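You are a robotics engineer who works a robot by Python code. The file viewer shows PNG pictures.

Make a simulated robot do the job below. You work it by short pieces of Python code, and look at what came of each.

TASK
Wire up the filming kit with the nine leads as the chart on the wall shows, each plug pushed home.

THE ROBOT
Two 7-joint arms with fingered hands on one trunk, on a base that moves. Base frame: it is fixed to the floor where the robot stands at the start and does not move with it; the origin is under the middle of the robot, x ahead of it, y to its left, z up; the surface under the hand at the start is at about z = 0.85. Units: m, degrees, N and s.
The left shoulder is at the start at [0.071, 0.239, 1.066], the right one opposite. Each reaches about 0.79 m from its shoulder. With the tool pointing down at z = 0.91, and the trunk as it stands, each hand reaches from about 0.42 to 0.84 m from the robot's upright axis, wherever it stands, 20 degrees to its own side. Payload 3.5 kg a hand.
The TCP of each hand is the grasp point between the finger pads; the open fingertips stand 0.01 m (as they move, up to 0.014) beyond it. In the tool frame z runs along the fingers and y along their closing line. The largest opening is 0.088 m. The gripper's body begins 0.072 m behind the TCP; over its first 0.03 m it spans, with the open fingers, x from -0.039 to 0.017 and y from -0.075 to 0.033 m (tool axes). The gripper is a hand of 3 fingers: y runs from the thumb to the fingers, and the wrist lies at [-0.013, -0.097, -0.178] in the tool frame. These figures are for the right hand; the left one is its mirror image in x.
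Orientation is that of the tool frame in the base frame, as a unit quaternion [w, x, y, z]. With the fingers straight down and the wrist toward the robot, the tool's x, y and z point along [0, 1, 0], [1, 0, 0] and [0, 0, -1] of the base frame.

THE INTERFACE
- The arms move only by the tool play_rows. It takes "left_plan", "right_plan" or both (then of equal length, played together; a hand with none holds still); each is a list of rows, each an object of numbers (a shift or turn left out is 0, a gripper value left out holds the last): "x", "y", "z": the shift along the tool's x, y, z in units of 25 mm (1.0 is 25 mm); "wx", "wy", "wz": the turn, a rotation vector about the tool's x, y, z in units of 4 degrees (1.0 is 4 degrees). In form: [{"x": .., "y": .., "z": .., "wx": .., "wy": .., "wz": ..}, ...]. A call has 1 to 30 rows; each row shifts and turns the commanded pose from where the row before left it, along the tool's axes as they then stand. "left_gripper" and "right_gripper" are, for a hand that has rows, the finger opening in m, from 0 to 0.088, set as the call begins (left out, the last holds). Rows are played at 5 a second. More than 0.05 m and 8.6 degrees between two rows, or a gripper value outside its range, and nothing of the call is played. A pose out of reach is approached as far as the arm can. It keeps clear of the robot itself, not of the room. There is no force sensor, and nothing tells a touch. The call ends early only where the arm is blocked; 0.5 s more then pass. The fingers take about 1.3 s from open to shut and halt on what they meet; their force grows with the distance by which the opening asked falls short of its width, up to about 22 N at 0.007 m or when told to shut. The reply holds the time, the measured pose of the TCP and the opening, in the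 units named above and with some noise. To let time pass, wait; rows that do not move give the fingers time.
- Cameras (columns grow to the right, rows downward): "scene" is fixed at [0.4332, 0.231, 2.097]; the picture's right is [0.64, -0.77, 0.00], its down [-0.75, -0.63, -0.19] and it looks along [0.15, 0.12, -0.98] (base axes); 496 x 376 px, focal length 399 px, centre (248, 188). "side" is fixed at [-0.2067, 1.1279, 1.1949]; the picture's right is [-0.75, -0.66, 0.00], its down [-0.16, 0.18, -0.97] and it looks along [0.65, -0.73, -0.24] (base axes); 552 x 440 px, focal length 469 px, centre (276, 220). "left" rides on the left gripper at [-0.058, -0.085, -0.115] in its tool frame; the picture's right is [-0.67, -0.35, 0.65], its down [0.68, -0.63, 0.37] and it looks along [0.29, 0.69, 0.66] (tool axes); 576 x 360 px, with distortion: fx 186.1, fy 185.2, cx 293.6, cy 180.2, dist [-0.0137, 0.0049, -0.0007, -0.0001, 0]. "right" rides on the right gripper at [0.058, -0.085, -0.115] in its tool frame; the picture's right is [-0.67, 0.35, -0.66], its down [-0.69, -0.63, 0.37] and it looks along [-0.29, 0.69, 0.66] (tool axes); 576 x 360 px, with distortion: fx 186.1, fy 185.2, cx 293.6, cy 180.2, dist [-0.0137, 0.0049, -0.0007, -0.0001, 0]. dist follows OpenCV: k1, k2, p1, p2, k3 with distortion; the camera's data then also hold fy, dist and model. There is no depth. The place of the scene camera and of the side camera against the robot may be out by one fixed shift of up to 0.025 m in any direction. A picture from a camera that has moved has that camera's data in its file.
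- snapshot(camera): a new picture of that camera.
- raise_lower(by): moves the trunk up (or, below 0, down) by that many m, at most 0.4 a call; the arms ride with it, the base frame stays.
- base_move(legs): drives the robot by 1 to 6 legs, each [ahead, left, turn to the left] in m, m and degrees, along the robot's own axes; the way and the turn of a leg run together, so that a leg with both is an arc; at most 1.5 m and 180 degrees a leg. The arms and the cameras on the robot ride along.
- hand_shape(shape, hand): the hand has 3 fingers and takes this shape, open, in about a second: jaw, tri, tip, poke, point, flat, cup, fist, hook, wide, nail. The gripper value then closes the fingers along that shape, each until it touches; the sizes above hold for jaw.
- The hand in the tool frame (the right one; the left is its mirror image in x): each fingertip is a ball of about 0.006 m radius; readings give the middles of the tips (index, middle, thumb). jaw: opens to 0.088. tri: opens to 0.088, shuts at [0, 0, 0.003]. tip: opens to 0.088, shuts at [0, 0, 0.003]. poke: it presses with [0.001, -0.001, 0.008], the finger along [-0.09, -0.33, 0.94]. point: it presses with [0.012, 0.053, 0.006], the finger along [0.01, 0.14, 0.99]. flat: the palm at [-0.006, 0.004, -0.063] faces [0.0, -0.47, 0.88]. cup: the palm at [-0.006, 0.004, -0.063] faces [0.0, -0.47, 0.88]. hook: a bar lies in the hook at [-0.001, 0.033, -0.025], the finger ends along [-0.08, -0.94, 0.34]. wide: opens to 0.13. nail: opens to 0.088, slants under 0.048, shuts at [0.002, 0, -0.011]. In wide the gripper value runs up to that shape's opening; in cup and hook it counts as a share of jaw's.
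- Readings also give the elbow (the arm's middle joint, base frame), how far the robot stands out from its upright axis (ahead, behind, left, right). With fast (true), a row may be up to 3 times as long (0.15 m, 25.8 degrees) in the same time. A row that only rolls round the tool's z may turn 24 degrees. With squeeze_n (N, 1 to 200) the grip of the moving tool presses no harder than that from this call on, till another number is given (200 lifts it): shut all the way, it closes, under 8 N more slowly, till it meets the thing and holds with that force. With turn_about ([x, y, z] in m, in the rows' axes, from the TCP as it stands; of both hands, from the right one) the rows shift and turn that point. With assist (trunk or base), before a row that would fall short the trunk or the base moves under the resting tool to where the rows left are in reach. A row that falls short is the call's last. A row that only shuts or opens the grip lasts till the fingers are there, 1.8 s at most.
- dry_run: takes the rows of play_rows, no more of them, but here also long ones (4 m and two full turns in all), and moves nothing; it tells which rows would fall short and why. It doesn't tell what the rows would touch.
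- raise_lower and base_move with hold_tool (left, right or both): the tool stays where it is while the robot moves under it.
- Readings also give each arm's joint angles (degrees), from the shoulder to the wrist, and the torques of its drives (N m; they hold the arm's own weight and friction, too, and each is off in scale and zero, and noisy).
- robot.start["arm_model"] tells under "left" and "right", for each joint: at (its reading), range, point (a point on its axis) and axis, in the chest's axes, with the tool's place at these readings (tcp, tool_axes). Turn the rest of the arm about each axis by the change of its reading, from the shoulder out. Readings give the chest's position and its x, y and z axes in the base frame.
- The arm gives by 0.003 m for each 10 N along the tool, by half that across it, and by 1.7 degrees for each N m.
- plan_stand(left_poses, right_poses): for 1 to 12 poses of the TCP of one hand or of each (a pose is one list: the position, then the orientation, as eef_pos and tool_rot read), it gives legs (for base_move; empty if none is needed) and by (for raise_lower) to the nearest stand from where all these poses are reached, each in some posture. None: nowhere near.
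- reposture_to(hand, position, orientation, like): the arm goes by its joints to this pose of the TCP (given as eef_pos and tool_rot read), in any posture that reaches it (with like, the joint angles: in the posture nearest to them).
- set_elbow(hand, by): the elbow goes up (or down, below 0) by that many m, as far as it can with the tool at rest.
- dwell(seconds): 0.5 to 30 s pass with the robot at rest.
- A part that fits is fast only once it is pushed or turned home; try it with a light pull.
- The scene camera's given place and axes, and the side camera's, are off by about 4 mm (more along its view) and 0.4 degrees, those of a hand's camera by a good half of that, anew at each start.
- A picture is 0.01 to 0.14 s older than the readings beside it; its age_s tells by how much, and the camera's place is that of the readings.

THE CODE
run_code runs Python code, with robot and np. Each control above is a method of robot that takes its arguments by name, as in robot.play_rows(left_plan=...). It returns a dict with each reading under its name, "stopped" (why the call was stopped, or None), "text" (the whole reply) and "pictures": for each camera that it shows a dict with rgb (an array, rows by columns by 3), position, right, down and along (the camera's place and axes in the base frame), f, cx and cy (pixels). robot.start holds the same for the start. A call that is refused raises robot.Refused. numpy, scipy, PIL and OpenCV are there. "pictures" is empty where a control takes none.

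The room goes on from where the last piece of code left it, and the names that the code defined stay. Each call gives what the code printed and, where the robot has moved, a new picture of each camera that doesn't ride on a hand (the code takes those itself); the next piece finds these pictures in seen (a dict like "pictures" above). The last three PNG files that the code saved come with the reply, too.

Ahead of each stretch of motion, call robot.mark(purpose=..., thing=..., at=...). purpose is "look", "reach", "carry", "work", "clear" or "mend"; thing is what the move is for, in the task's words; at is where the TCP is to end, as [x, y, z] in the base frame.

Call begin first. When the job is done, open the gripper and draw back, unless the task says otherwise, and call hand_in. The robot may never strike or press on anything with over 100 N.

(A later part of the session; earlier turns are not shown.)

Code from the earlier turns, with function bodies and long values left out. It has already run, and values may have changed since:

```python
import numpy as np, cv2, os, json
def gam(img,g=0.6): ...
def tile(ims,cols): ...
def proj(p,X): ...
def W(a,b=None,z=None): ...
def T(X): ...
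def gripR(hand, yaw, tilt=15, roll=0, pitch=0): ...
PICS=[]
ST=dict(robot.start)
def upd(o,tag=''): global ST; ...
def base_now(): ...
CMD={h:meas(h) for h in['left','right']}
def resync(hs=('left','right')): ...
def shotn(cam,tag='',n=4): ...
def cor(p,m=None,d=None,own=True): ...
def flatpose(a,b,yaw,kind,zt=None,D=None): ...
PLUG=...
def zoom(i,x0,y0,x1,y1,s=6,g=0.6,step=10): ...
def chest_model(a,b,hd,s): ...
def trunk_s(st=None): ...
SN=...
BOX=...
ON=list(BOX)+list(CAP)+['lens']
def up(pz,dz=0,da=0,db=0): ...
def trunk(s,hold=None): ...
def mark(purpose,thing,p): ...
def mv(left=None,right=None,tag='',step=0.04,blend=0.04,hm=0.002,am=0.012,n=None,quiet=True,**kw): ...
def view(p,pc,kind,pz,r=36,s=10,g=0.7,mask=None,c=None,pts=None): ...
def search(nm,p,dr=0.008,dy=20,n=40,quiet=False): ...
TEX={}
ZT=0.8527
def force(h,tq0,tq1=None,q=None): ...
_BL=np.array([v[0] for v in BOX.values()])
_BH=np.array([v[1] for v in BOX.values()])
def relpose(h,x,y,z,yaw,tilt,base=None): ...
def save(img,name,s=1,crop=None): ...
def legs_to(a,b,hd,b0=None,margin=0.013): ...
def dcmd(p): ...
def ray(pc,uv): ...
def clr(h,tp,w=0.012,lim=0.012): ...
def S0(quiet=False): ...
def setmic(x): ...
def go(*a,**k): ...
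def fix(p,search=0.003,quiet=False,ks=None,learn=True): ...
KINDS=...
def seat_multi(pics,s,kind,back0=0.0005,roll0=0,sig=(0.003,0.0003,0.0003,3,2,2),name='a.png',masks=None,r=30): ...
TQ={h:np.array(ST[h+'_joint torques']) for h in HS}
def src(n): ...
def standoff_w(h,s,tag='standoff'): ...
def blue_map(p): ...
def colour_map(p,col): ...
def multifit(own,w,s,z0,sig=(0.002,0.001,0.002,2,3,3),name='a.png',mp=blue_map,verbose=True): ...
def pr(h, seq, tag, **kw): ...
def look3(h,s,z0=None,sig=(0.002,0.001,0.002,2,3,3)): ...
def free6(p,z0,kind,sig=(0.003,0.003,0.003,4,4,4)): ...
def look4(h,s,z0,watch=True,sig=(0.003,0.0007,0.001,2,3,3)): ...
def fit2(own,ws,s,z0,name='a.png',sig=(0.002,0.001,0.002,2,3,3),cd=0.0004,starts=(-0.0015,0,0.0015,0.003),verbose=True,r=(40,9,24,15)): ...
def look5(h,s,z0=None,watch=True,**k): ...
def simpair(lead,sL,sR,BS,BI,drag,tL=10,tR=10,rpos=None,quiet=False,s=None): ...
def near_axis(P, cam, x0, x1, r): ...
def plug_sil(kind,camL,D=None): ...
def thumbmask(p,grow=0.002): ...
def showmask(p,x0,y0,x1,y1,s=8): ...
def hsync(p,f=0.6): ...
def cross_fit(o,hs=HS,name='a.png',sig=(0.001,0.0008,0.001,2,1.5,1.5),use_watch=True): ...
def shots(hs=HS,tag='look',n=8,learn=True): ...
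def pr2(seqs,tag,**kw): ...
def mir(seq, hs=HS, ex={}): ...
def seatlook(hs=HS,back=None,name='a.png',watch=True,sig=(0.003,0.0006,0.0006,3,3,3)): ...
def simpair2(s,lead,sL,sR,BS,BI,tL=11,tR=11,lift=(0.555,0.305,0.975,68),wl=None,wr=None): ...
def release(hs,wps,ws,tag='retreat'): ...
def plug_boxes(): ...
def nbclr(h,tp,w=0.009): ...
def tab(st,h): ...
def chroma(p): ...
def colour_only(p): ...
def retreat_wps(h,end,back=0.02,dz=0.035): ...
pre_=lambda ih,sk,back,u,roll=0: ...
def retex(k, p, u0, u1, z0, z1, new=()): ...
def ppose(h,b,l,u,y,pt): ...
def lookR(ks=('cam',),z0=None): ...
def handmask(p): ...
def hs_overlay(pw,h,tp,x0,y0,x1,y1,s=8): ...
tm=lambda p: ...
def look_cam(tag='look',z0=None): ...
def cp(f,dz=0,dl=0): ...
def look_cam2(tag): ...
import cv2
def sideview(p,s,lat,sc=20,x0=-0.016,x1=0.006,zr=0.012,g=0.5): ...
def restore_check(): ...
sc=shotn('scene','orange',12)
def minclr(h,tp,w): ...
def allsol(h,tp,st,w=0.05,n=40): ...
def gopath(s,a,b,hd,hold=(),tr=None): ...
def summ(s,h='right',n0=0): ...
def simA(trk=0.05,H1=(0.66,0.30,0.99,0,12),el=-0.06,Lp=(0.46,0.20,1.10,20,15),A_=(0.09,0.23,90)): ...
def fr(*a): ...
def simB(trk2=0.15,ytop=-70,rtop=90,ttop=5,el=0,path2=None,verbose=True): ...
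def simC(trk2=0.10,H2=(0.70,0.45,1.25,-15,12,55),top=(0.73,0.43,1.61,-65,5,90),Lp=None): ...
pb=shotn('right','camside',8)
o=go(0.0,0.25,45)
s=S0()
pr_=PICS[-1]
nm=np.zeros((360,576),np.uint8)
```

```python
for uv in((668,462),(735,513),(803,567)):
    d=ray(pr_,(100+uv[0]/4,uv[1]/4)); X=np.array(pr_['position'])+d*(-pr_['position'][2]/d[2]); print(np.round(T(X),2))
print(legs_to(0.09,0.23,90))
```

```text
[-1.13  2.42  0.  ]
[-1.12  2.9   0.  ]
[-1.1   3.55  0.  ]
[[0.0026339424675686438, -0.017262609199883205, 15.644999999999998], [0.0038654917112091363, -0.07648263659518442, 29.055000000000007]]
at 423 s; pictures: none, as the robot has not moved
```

```python
o=go(0.088,0.23,90,hold='right'); print(o['stopped'],base_now(),T(ST['right_elbow']),ST['right_joint angles'],T(ST['right_eef_pos']),ST['stands out'],trunk_s())
print(o['text'][:300])
s=S0(); s.move(None,[fr(0.78,0.37,1.01,0,12,8),fr(0.90,0.39,1.0,-10,12),fr(0.935,0.449,0.935,-10,10)],'reach',w=0.05); s.move(None,[fr(0.937,0.449,0.862,-10,10)])
print(T(ST['chest position']),T(chest_model(*base_now(),trunk_s())[0]))
```

```text
legs [[0.006, -0.03, 22.35], [0.0, -0.061, 22.35]]
None (np.float64(0.09021991646160142), np.float64(0.224005639825567), 89.8) [0.5681 0.1337 1.0063] [-34.1, 50.8, 64.8, 112.0, 143.3, -96.0, -35.4] [0.6146 0.4823 0.9677] [0.485, 0.264, 0.581, 0.658] 0.05000000000000002
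clock: 429.8
left_eef_pos: [-0.3256, 0.6247, 1.1092]
left_tool_rot: [-0.115, 0.466, 0.875, 0.061]
left_width: 0.019
left_shape: jaw
left_fingertips: [[-0.005, 0.0167, 0.0047], [0.0093, 0.0171, 0.0025], [-0.0006, -0.0172, 0.003]]
left_joint angles: [78.2, 95.8, -41.9, 115.7, 137.8, -77.3, -8.4]
left_
reach | arms apart 346
   r lim 18(j1) q4 37 sv 0.037 hand 9 mid3/bwall arm 14 flange/bwall q [-16  80  49  37 116 -83 -38] el [0.63 0.26 1.09]
move | arms apart 348
   r lim 29(j4) q4 31 sv 0.030 hand 4 thb4/rail arm 12 flange/bwall q [ -7  75  42  31 111 -77 -47] el [0.62 0.27 1.06]
[0.0904 0.2497 1.1218] [0.0863 0.2451 1.1229]
at 430 s; pictures: scene, side
```

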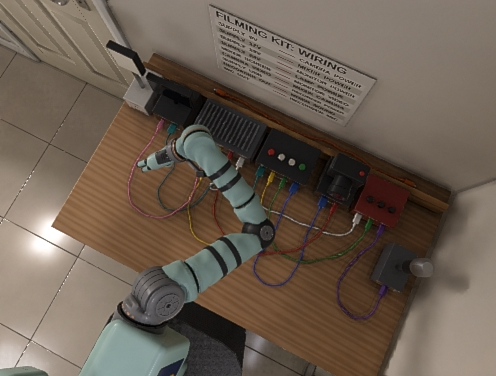

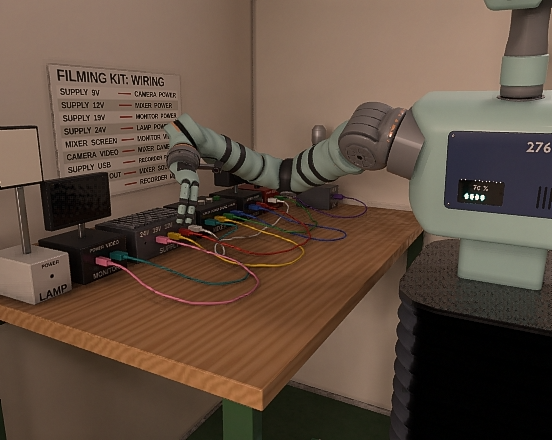

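```python
p0=fix(shotn('right','A0',6),search=0.006); dcmd(p0); save(gam(p0['rgb']),'b.png')
mv(None,[fr(0.76,0.385,1.0,5,12,8),fr(0.88,0.39,0.995,-10,12),fr(0.926,0.445,0.955,-10,12)],'hover',am=0.008)
ph=shotn('right','hoverO',8); print(ST['right_joint angles'],ST['right_fingertips'])
save(cv2.resize(gam(ph['rgb']),None,fx=2.5,fy=2.5),'a.png')
```

```text
fix 376 right A0 {'mon': 1, 'lamp': 10} med 0.23 max 0.64 [-0.8  0.  -0.2] [ 0.04  0.03 -0.03] sd 0.74
 tool minus cmd [ 0.46  1.51 -0.58] [ 0.06 -0.11 -0.07]
  hover right at [0.9244 0.4459 0.955 ] err mm [-1.6  0.9  0. ] deg [ 0.09  0.04 -0.12] w 0.0484
[-24.4, 76.9, 56.7, 48.4, 113.4, -81.9, -31.8] [[0.0046, 0.0313, 0.0031], [-0.0099, 0.0311, 0.0036], [-0.0004, -0.0318, 0.0021]]
at 433 s; pictures: scene, side, b.png, a.png
```

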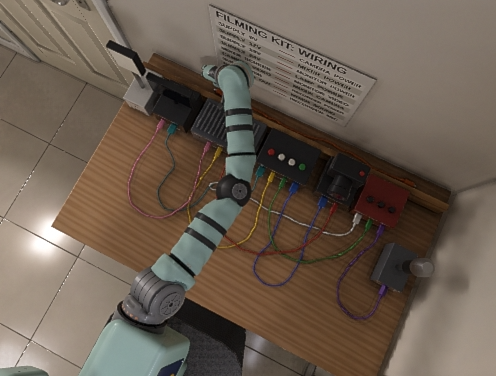

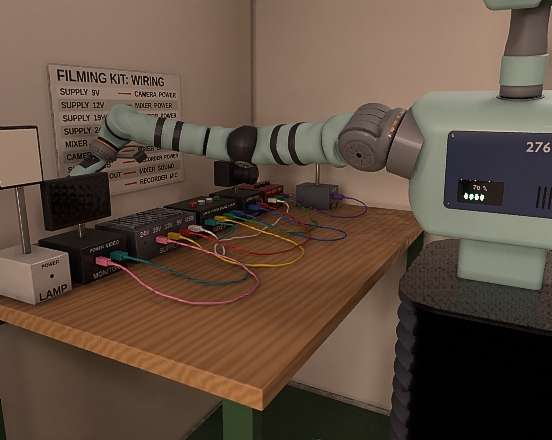

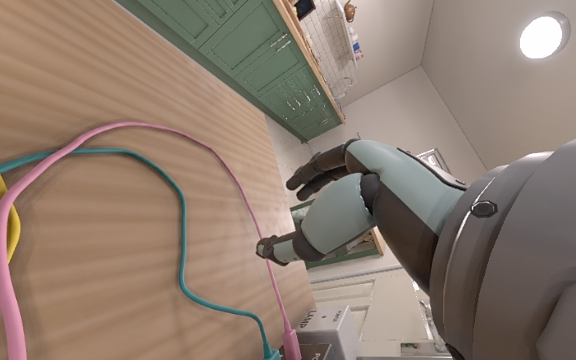

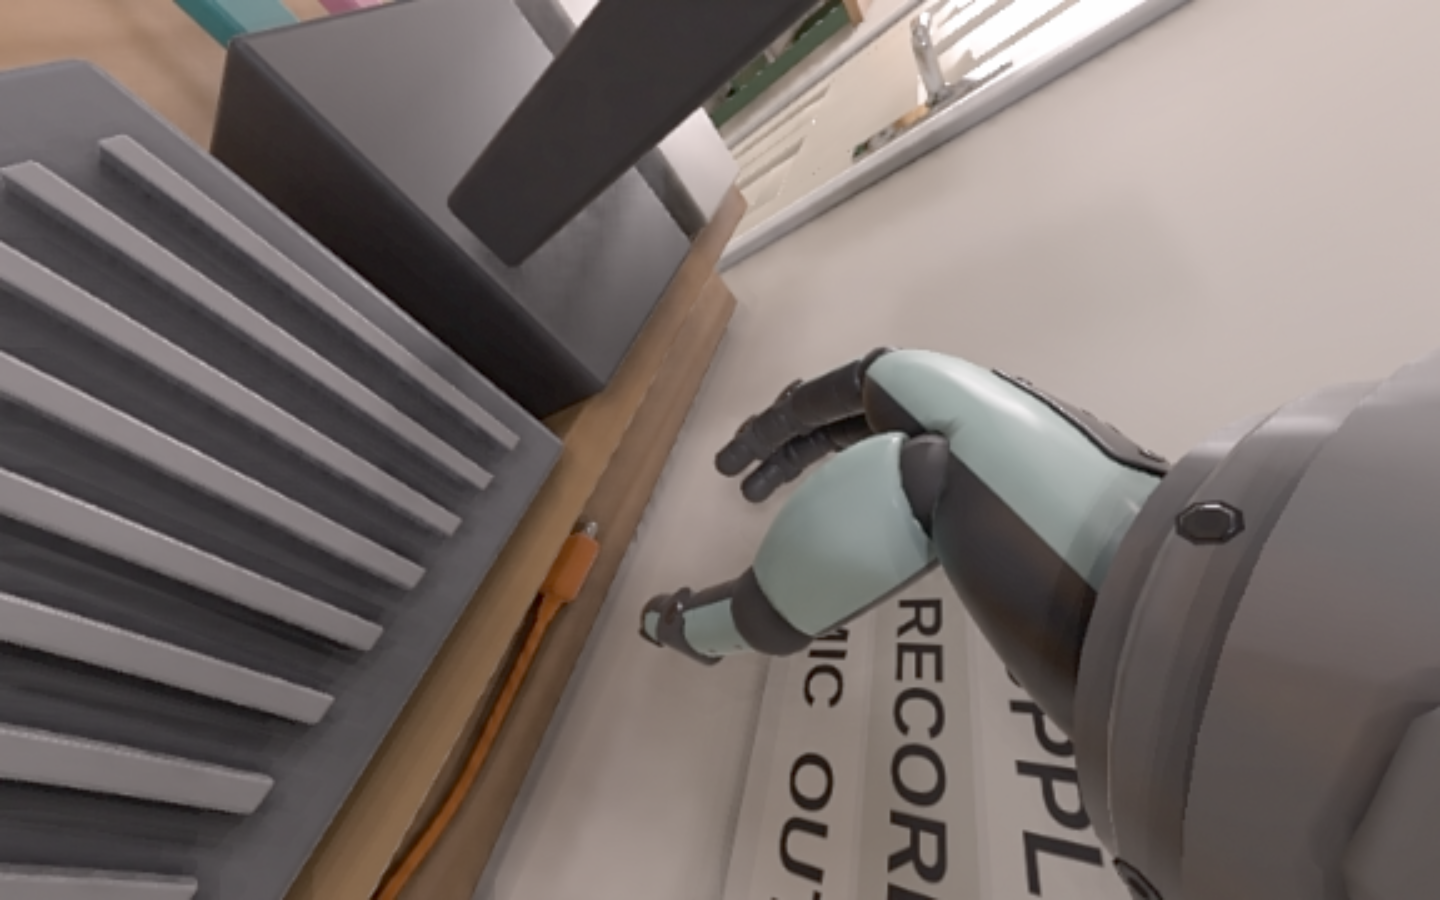

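```python
fix(ph,search=0.004,ks=['chart'] if 'chart' in TEX else ['lamp'],learn=False); dcmd(ph)
def lines_ov(p,L,x0,y0,x1,y1,s=5,g=0.7):
    im=zoom(p,x0,y0,x1,y1,s=s,g=g); pc=cor(p)
    for (a,z,b0,b1),col in L:
        X=np.array([W(a,b,z) for b in np.arange(b0,b1,0.004)]); X=X[(X-pc['position'])@pc['along']>0.01]
        for q in proj(pc,X): cv2.circle(im,(int((q[0]-x0)*s),int((q[1]-y0)*s)),1,col,-1)
    return im
L=[((0.906,0.903,0.3,0.717),(255,0,0)),((0.884,0.903,0.3,0.717),(255,255,0)),((0.970,ZT,0.3,0.717),(0,255,0)),((0.8835,0.925,0.3,0.458),(0,255,255))]
save(lines_ov(ph,L,100,60,330,360,4),'a.png')
PL0=list(PLUG['orangeL']); search('orangeL',ph,0.005,8,16)
save(view(ph,cor(ph),'dc',flatpose(*PLUG['orangeL'],'dc'),35,11),'b.png'); print(list(TEX))
```

```text
fix 377 no labels seen
 tool minus cmd [-2.    0.54 -0.01] [ 0.14 -0.02 -0.06]
orangeL search [ 0.9368  0.4637 90.3945] -> [ 0.9374  0.4627 89.0657] 0.404
orangeL [ 0.9374  0.4627 89.0657] -> [ 0.9374  0.4627 89.0604] med 0.25 114
['lamp', 'mon', 'sup', 'mix', 'cam', 'rec', 'mic']
at 433 s; pictures: a.png, b.png
```

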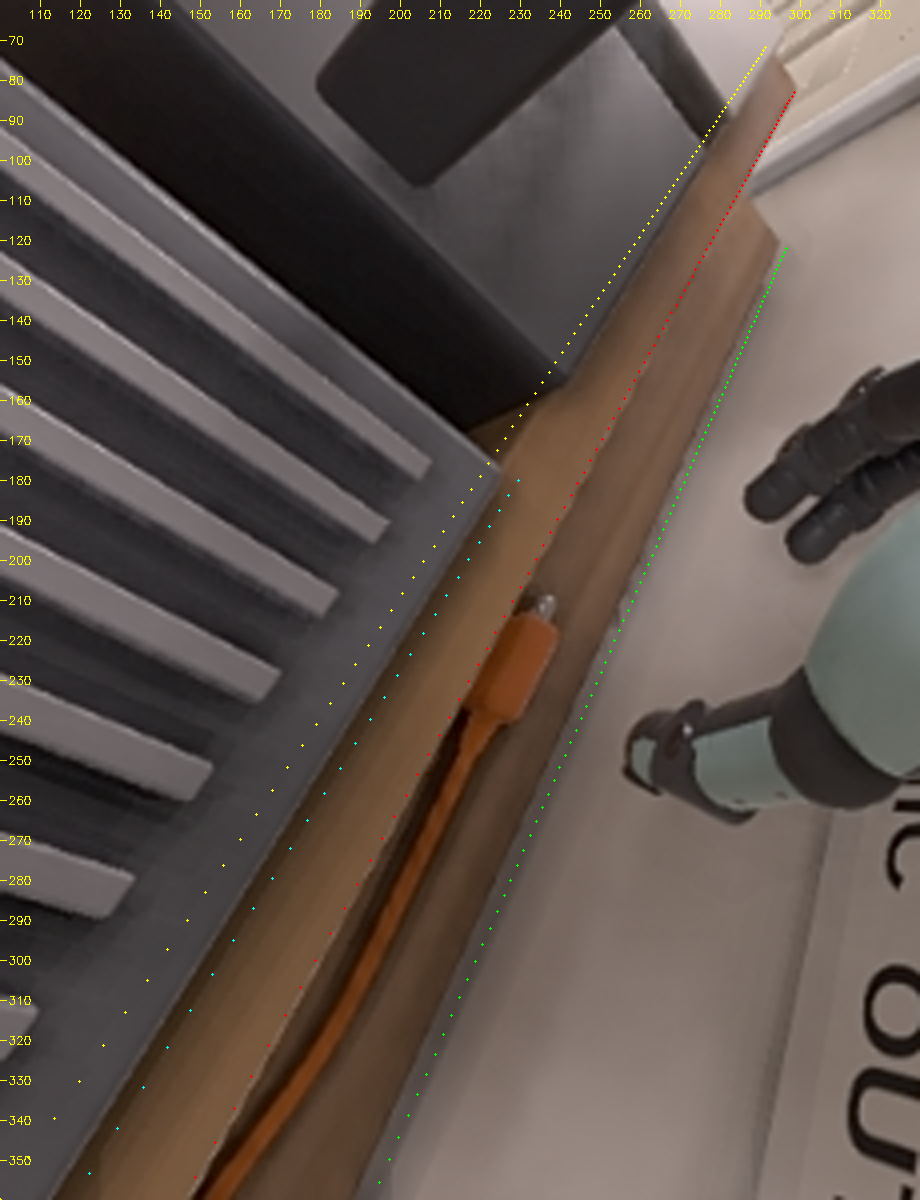

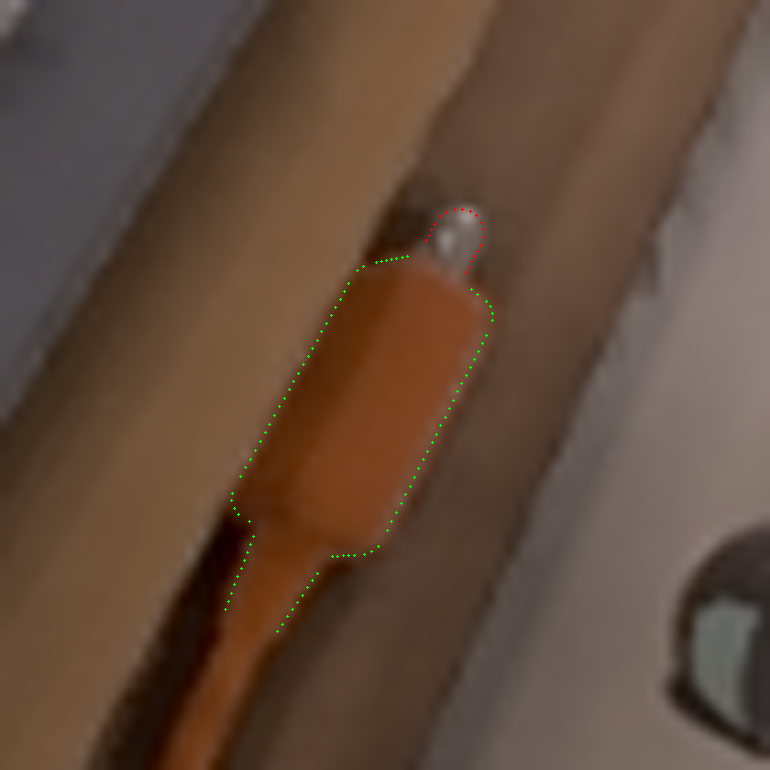

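```python
pc=cor(ph)
def on_b(pc,uv,b):
    d=T(ray(pc,uv)); o=T(pc['position']); return np.round(o+d*(b-o[1])/d[1],4)
def on_z(pc,uv,z):
    d=T(ray(pc,uv)); o=T(pc['position']); return np.round(o+d*(z-o[2])/d[2],4)
def on_a(pc,uv,a):
    d=T(ray(pc,uv)); o=T(pc['position']); return np.round(o+d*(a-o[0])/d[0],4)
print('cam',T(pc['position']))
for b in(0.48,0.483,0.486): print(b,on_b(pc,(242,156),b),on_b(pc,(232,161),b),on_b(pc,(92,16),b))
print('rail end',on_b(pc,(298.5,83),0.717),on_b(pc,(295,120.5),0.717),on_z(pc,(295,120.5),ZT))
print('sup corner',on_z(pc,(224.5,177.5),0.925),on_z(pc,(224.5,177.5),0.922),on_z(pc,(34,24),0.925),on_z(pc,(34,24),0.922))
print('cable',[on_z(pc,uv,ZT+0.003) for uv in((218,248),(212,259),(205,272),(197,289),(187,310),(172,334),(155,355))])
print('chart bottom',on_a(pc,(307,265),0.9677),on_a(pc,(289,355),0.9677))
print(SN)
save(zoom(ph,200,130,280,200,s=12),'a.png')
```

```text
cam [0.8331 0.3764 1.0547]
0.48 [0.8801 0.48   0.9292] [0.8803 0.48   0.914 ] [0.766  0.48   0.9265]
0.483 [0.8814 0.483  0.9255] [0.8816 0.483  0.9099] [0.7641 0.483  0.9228]
0.486 [0.8828 0.486  0.9219] [0.883  0.486  0.9058] [0.7622 0.486  0.919 ]
rail end [0.906  0.717  0.9026] [0.9658 0.717  0.8512] [0.9648 0.7145 0.8527]
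sup corner [0.8789 0.4549 0.925 ] [0.8799 0.4567 0.922 ] [0.764  0.4539 0.925 ] [0.7624 0.4556 0.922 ]
cable [array([0.9395, 0.4235, 0.8557]), array([0.9392, 0.4113, 0.8557]), array([0.9389, 0.3981, 0.8557]), array([0.9396, 0.3827, 0.8557]), array([0.9403, 0.3656, 0.8557]), array([0.9381, 0.3478, 0.8557]), array([0.9334, 0.334 , 0.8557])]
chart bottom [0.9677 0.421  0.956 ] [0.9677 0.3631 0.9563]
['idx', 'mid', 'thb', 'idx2', 'mid2', 'idx3', 'mid3', 'kn1', 'kn2', 'thb2', 'thb3', 'thb4', 'palm', 'palm2', 'flange', 'flange2', 'hcam', 'bracket', 'wrist', 'fa1', 'fa2', 'fa3', 'fa4', 'fa5', 'elbow', 'ua1', 'ua2', 'ua3', 'shoulder']
at 433 s; pictures: a.png
```

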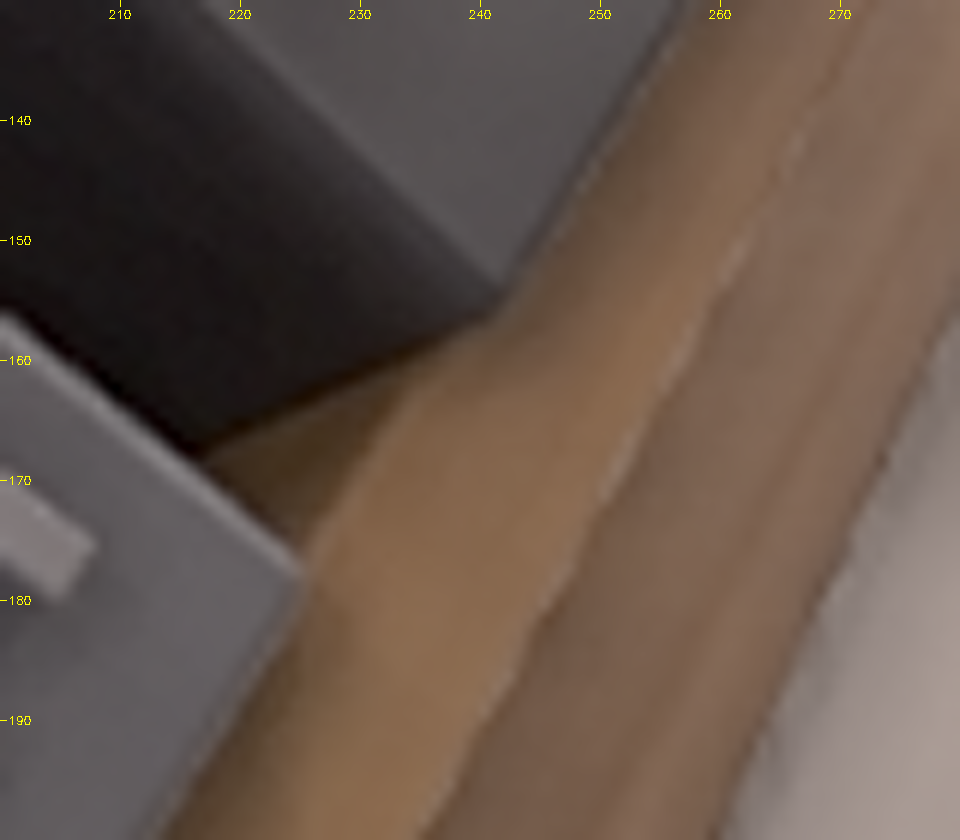

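```python
for b in(0.483,0.4845,0.486): print(on_b(pc,(234.5,160.5),b))
save(np.hstack([zoom(sc,130,45,170,85,s=16),zoom(ph,275,60,315,100,s=16)]),'a.png')
save(zoom(sc,420,180,465,225,s=16),'b.png'); src('tri')
```

```text
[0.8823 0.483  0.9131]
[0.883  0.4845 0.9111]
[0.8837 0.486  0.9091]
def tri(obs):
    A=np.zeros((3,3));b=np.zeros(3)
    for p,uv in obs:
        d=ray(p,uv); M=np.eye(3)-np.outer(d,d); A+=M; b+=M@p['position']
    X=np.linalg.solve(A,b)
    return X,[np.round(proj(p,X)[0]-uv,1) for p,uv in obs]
at 433 s; pictures: a.png, b.png
```

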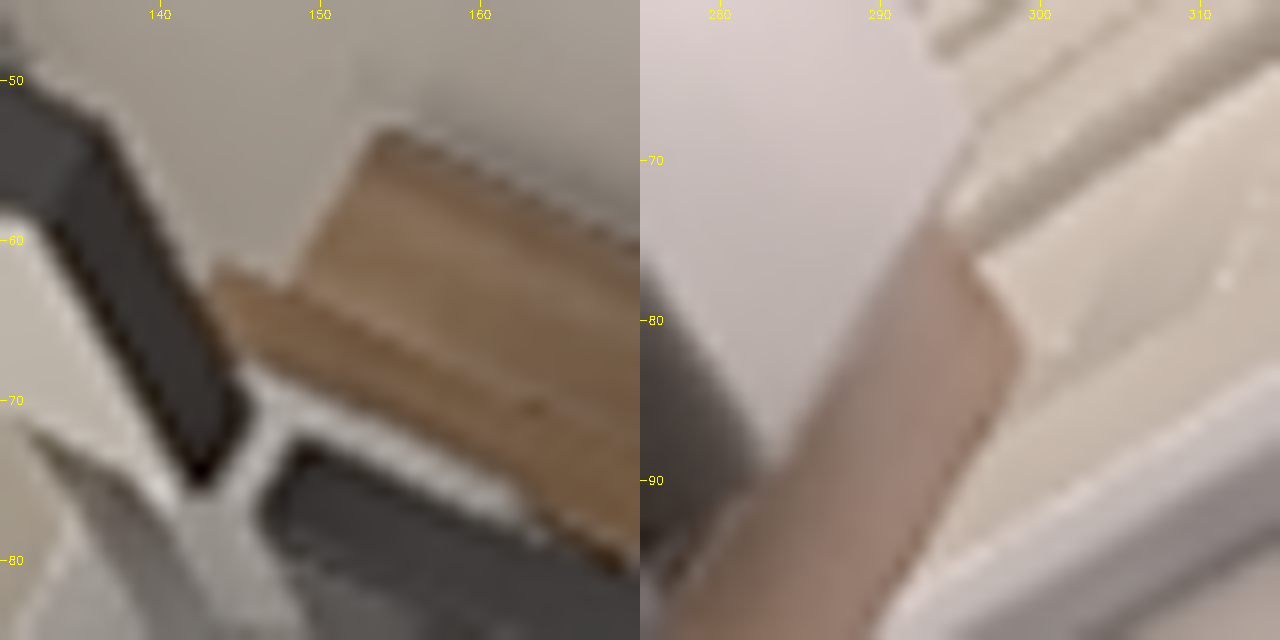

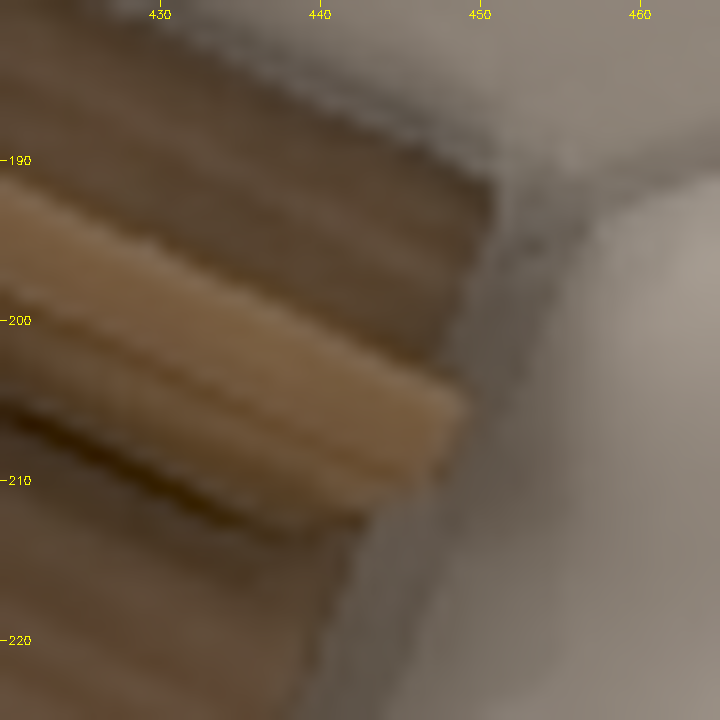

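```python
cs=cor(sc)
def tri2(obs):
    A_=np.zeros((3,3));b_=np.zeros(3)
    for p_,uv in obs:
        d=ray(p_,uv); d=d/np.linalg.norm(d); M=np.eye(3)-np.outer(d,d); A_+=M; b_+=M@p_['position']
    X=np.linalg.solve(A_,b_); return np.round(T(X),4),[np.round(proj(p_,X)[0]-uv,1) for p_,uv in obs]
print('rail corner',tri2([(cs,(143.6,61.2)),(pc,(299.3,82))]))
print('table corner',tri2([(cs,(153.5,52.6)),(pc,(295,120.5))]))
print('right end: foot',on_z(cs,(441,215),ZT),on_z(cs,(430,209.5),ZT),'top front at a .883',on_a(cs,(430,203.3),0.883),on_a(cs,(446,210.5),0.883))
for z in(0.903,0.913): print(z,'top front',on_z(cs,(430,203.3),z),'top back',on_z(cs,(430,195.6),z),on_z(cs,(449.3,204.8),z),on_z(cs,(143.6,61.2),z))
print('table right corner',on_z(cs,(451.5,191.2),ZT))
```

```text
rail corner (array([0.9053, 0.7055, 0.9107]), [array([-0.3,  0.7]), array([1.1, 1. ])])
table corner (array([0.9706, 0.7218, 0.8488]), [array([-0.5,  0.7]), array([1., 1.])])
right end: foot [ 0.886  -0.3563  0.8527] [ 0.8869 -0.3189  0.8527] top front at a .883 [ 0.883  -0.2894  0.9166] [ 0.883  -0.3392  0.9191]
0.903 top front [ 0.8877 -0.2942  0.903 ] top back [ 0.9099 -0.2856  0.903 ] [ 0.9095 -0.3483  0.903 ] [0.9108 0.7095 0.903 ]
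0.913 top front [ 0.8842 -0.2907  0.913 ] top back [ 0.9062 -0.2821  0.913 ] [ 0.9058 -0.3444  0.913 ] [0.9071 0.7046 0.913 ]
table right corner [ 0.9722 -0.359   0.8527]
at 433 s; pictures: none, as the robot has not moved
```

```python
src('setbox')
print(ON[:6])
i=ON.index('rail'); _BL[i]=[0.882,-0.345,0.853]; _BH[i]=[0.9025,0.706,0.913]; BOX['rail']=[_BL[i].tolist(),_BH[i].tolist()]
i=ON.index('bwall'); _BL[i][0]=0.9695
tipsT=np.array(ST['right_fingertips'])
def pinchpose(psi,tilt,roll,a_th,b_th,zc=0.0068):
    R=gripR('right',psi,tilt,roll); X=tipsT@R.T; pt=W(a_th,b_th,0)-X[2]; pt[2]=ZT+zc-X[:,2].min(); return pt,R
for psi in(-10,-14,-18,-22,-26):
    best=[]
    for tilt in range(0,22,2):
        for roll in(-4,-2,0,2):
            for a_th in(0.9255,0.9275,0.9295):
                tp_=pinchpose(psi,tilt,roll,a_th,0.4235); c=minclr('right',tp_,0.05); best.append((round(c[0]*1000,1),tilt,roll,a_th,c[1],c[2],np.round(T(tp_[0]+tipsT@tp_[1].T)*1000-[937.2,0,ZT*1000],1).tolist()))
    for a_th in(0.9255,0.9275,0.9295): print(psi,max([x for x in best if x[3]==a_th and x[2]==0]))
```

```text
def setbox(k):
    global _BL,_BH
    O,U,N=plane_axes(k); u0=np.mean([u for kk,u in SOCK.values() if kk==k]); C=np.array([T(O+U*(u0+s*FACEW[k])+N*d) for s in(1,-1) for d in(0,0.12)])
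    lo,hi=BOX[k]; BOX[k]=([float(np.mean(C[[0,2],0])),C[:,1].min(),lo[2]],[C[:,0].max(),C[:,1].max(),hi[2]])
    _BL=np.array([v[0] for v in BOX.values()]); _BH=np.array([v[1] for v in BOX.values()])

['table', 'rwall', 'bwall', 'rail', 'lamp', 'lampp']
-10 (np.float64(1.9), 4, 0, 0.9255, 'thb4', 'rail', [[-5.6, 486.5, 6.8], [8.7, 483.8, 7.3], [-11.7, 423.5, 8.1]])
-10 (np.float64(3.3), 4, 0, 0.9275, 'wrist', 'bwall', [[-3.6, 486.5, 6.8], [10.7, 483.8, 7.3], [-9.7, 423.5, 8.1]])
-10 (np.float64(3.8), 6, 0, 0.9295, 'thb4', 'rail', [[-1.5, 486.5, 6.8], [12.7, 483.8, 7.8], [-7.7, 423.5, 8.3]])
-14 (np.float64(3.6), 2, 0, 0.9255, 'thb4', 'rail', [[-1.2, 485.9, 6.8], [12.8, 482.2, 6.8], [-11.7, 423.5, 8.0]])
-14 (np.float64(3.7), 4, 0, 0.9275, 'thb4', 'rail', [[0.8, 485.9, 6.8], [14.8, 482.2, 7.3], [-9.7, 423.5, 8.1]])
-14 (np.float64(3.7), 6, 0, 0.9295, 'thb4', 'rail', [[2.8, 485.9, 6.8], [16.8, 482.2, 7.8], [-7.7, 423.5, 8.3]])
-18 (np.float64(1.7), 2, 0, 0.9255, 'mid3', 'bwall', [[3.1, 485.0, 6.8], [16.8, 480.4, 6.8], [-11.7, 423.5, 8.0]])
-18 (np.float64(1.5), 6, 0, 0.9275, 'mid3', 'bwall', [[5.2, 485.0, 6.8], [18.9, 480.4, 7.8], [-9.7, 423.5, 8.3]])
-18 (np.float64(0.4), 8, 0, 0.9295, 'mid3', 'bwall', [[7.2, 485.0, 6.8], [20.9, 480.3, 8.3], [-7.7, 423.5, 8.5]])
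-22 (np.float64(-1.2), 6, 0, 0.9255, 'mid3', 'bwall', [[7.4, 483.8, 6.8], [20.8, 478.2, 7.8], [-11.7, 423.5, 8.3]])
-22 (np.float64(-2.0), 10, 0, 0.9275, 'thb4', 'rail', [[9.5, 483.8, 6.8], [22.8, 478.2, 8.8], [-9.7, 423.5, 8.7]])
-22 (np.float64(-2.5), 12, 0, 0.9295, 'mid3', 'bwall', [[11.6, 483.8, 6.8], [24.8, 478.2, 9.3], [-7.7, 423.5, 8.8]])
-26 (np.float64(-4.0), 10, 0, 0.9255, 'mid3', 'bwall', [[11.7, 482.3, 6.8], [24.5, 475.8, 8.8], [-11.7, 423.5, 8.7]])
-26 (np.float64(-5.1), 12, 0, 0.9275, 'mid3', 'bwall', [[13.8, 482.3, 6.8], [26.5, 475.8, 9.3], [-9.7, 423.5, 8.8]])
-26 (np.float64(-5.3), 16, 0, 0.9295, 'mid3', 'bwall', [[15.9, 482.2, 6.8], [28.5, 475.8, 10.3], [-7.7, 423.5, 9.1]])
at 433 s; pictures: none, as the robot has not moved
```

```python
PP=pinchpose(-10,7,0,0.9282,0.4235,zc=0.0058)
print(T(PP[0]),np.round(T(PP[0]+tipsT@PP[1].T)*1000-[937.2,0,ZT*1000],1).tolist(),clr('right',PP,0.05,0.012))
s=S0(); s.move(None,[up(PP,0.065),up(PP,0.02)],w=0.05); s.move(None,[PP])
mark('reach','orange plug',PP[0])
mv(None,[up(PP,0.068),up(PP,0.022)],'into channel',step=0.02,blend=0.01,hm=0.002,am=0.004)
ph2=shotn('right','inchan',8); fix(ph2,ks=['lamp'],learn=False); dcmd(ph2); print(ST['right_joint angles'],ST['right_joint torques'])
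L=[((0.9025,0.913,0.3,0.706),(255,0,0)),((0.9665,ZT,0.3,0.717),(0,255,0))]
save(lines_ov(ph2,L,130,100,380,360,4),'a.png')
search('orangeL',ph2,0.003,5,10)
save(view(ph2,cor(ph2),'dc',flatpose(*PLUG['orangeL'],'dc'),45,9,mask=thumbmask(ph2,0.0)),'b.png')
```

```text
[0.9331 0.4549 0.8621] [[-2.8, 486.5, 5.8], [11.4, 483.8, 7.1], [-9.0, 423.5, 7.4]] [('idx', 'table', 0.4), ('mid', 'table', 2.1), ('thb', 'table', 0.3), ('idx2', 'table', 10.1), ('mid3', 'bwall', 11.1), ('kn1', 'rail', 9.8), ('thb3', 'rail', 9.3), ('thb4', 'rail', 1.3), ('flange', 'bwall', 10.9)]
move | arms apart 347
   r lim 24(j4) q4 26 sv 0.022 hand 10 thb3/rail arm 11 flange/bwall q [ -3  78  41  26 113 -82 -45] el [0.63 0.29 1.07]
move | arms apart 347
   r lim 21(j4) q4 23 sv 0.017 hand 1 thb4/rail arm 11 flange/bwall q [  0  77  40  23 112 -80 -49] el [0.63 0.29 1.06]
  into channel right at [0.934  0.4569 0.8843] err mm [0.9 2.  0.2] deg [-0.05 -0.22  0.09] w 0.0484
 fix 378 no labels seen
 tool minus cmd [1.23 0.97 1.3 ] [-0.02 -0.25  0.08]
[-4.2, 77.5, 43.3, 28.0, 112.8, -82.0, -44.1] [0.85, 15.37, 2.33, 2.4, 0.3, 0.12, 0.0]
orangeL search [ 0.9374  0.4627 89.0604] -> [ 0.9389  0.4618 89.1758] 0.18
orangeL [ 0.9389  0.4618 89.1758] -> [ 0.9387  0.4618 90.2577] med 0.14 41
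at 435 s; pictures: scene, side, a.png, b.png
```

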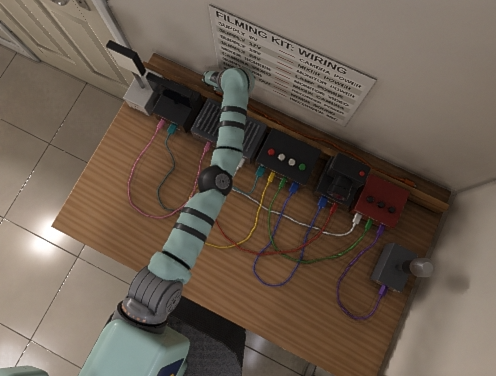

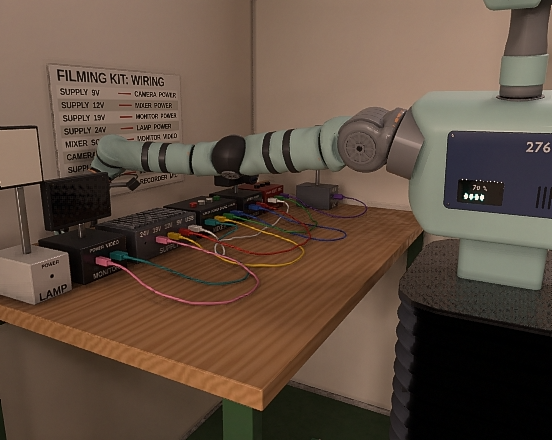

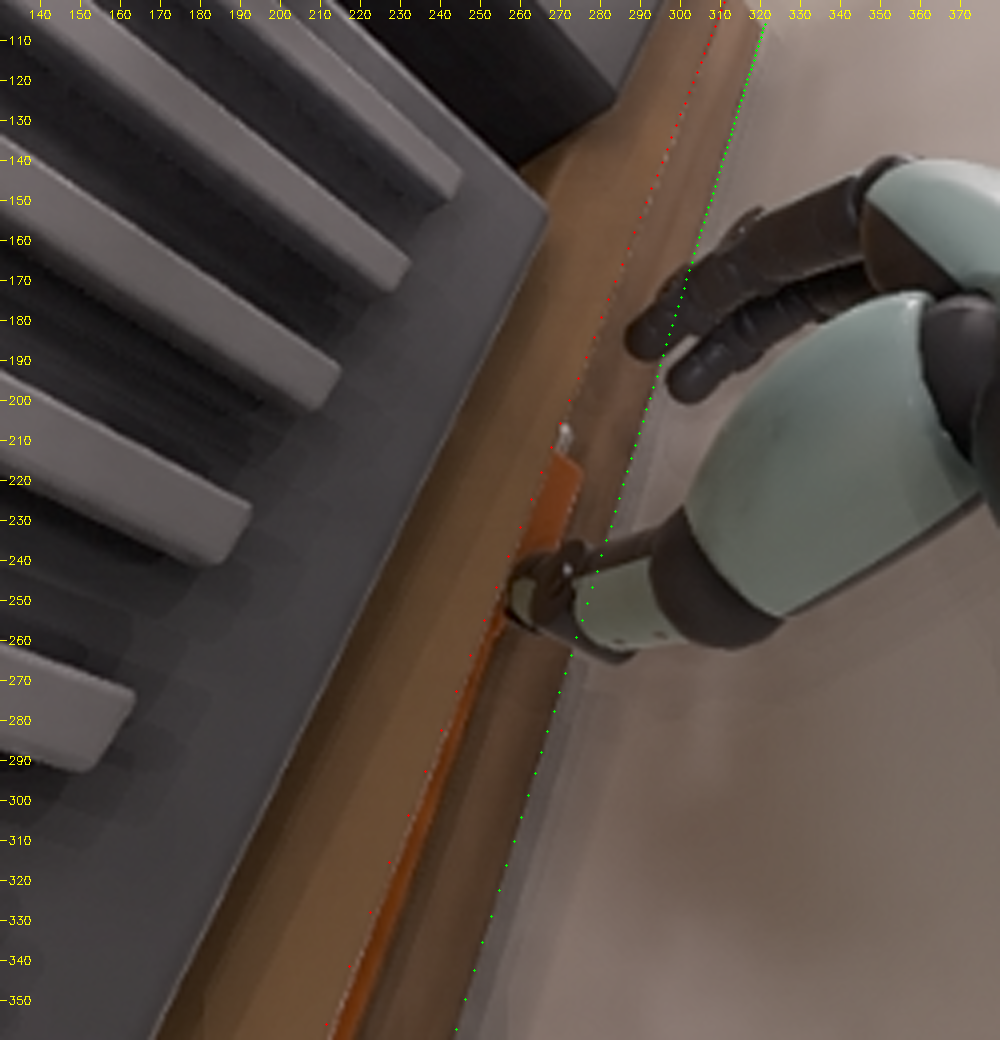

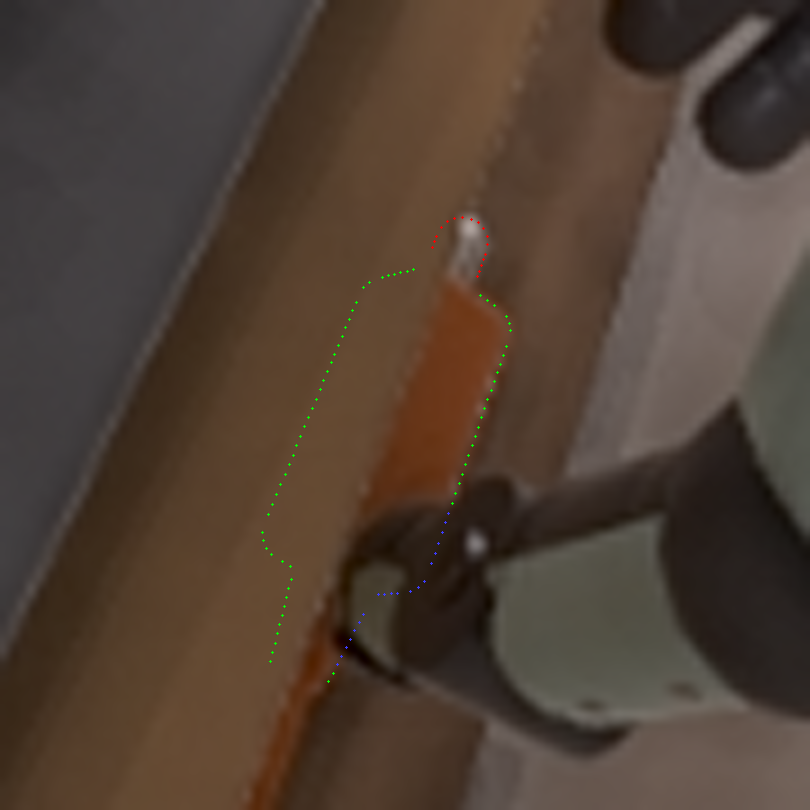

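```python
PP=pinchpose(-9.5,6.5,0,0.9280,0.4215,zc=0.0058)
print(T(PP[0]),np.round(T(PP[0]+tipsT@PP[1].T)*1000-[937.0,0,ZT*1000],1).tolist(),clr('right',PP,0.05,0.012))
TQ['right']=np.array(ST['right_joint torques'])
mv(None,[up(PP,0.014),PP],'down',step=0.009,blend=0.004,hm=0.0,am=0.004)
ph3=shotn('right','bottom',8); fix(ph3,ks=['lamp'],learn=False); dcmd(ph3); print(ST['right_joint angles'],ST['right_joint torques'],force('right',TQ['right']),ST['right_fingertips'])
save(lines_ov(ph3,L,200,130,360,330,5),'a.png')
save(view(ph3,cor(ph3),'dc',flatpose(0.9375,0.4612,89.5,'dc'),45,9,mask=thumbmask(ph3,0.0)),'b.png')
```

```text
[0.9326 0.453  0.8621] [[-3.4, 484.5, 5.8], [10.9, 482.0, 6.9], [-9.0, 421.5, 7.4]] [('idx', 'table', 0.4), ('mid', 'table', 1.9), ('thb', 'table', 0.2), ('idx2', 'table', 10.2), ('mid3', 'bwall', 11.7), ('kn1', 'rail', 9.6), ('thb3', 'rail', 9.5), ('thb4', 'rail', 1.6), ('flange', 'bwall', 9.9)]
  down right at [0.9315 0.4541 0.8614] err mm [-1.2  1.1 -0.7] deg [ 0.01  0.08 -0.07] w 0.0484
 fix 379 no labels seen
 tool minus cmd [-0.72 -0.05 -0.36] [ 0.12 -0.01 -0.12]
[-0.7, 76.3, 42.1, 23.7, 111.9, -81.6, -48.3] [0.56, 16.75, 1.62, 2.78, 0.23, 0.16, -0.01] [ 0.1 -1.1  2. ] [[0.0046, 0.0313, 0.0031], [-0.0099, 0.0311, 0.0036], [-0.0004, -0.0318, 0.0021]]
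at 437 s; pictures: scene, side, a.png, b.png
```

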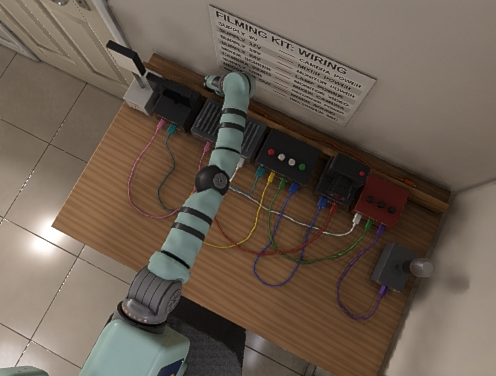

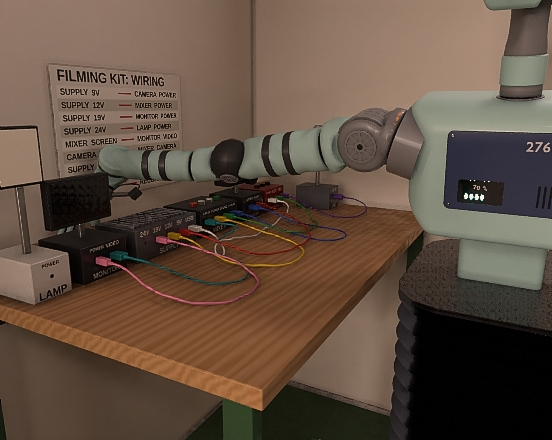

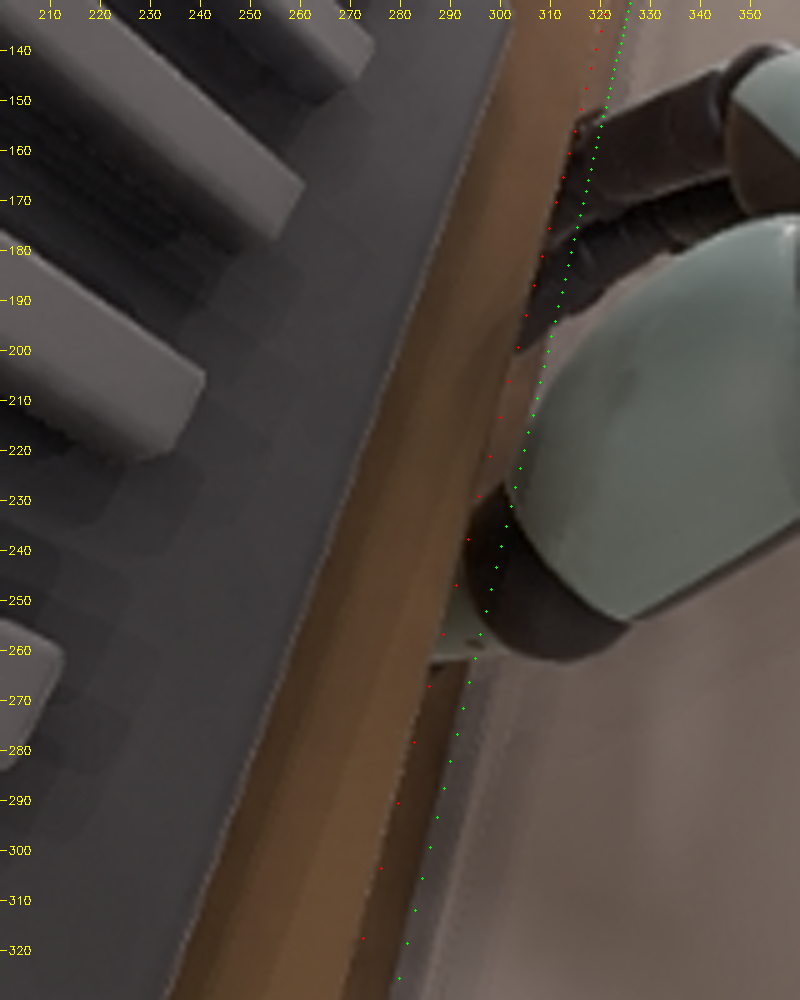

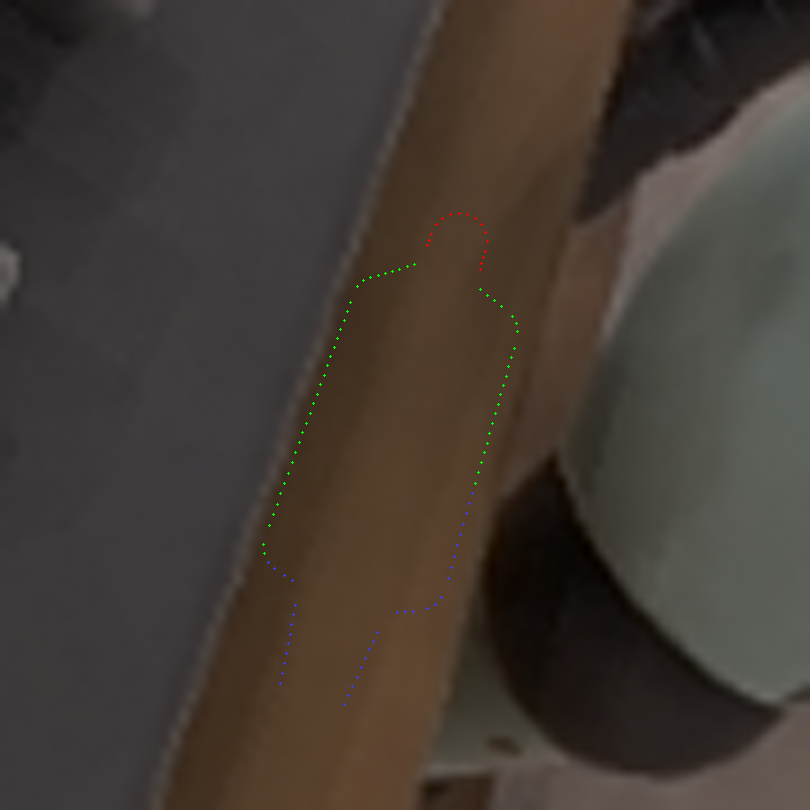

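```python
o=upd(robot.play_rows(right_plan=[{}],right_gripper=0.0,squeeze_n=6),'close'); print(ST['right_width'],ST['right_fingertips'],o['stopped'])
print(force('right',TQ['right']))
```

```text
0.0182 [[0.0047, 0.014, 0.003], [-0.0089, 0.012, 0.0048], [0.0014, -0.0184, 0.0028]] None
[-0.3 -0.7  1. ]
at 438 s; pictures: scene, side
```

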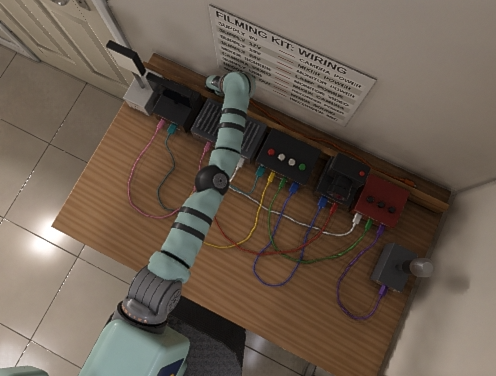

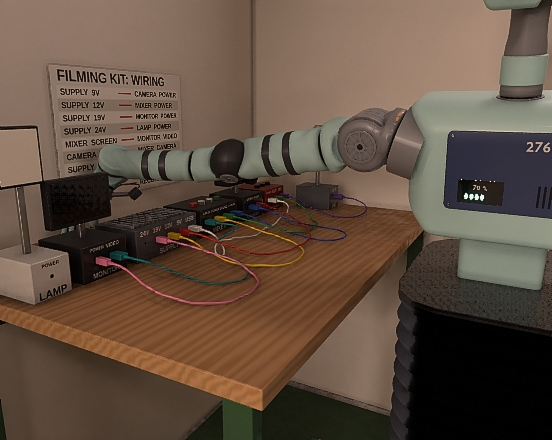

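```python
o=upd(robot.dwell(seconds=0.5),'wait'); print(ST['right_width'],ST['right_fingertips'])
ph4=shotn('right','closedO',8); save(zoom(ph4,200,130,360,330,s=5),'a.png')
```

```text
0.0018 [[0.005, 0.0032, 0.0028], [-0.0091, 0.0061, 0.0042], [0.0012, -0.0095, 0.0016]]
at 439 s; pictures: scene, side, a.png
```

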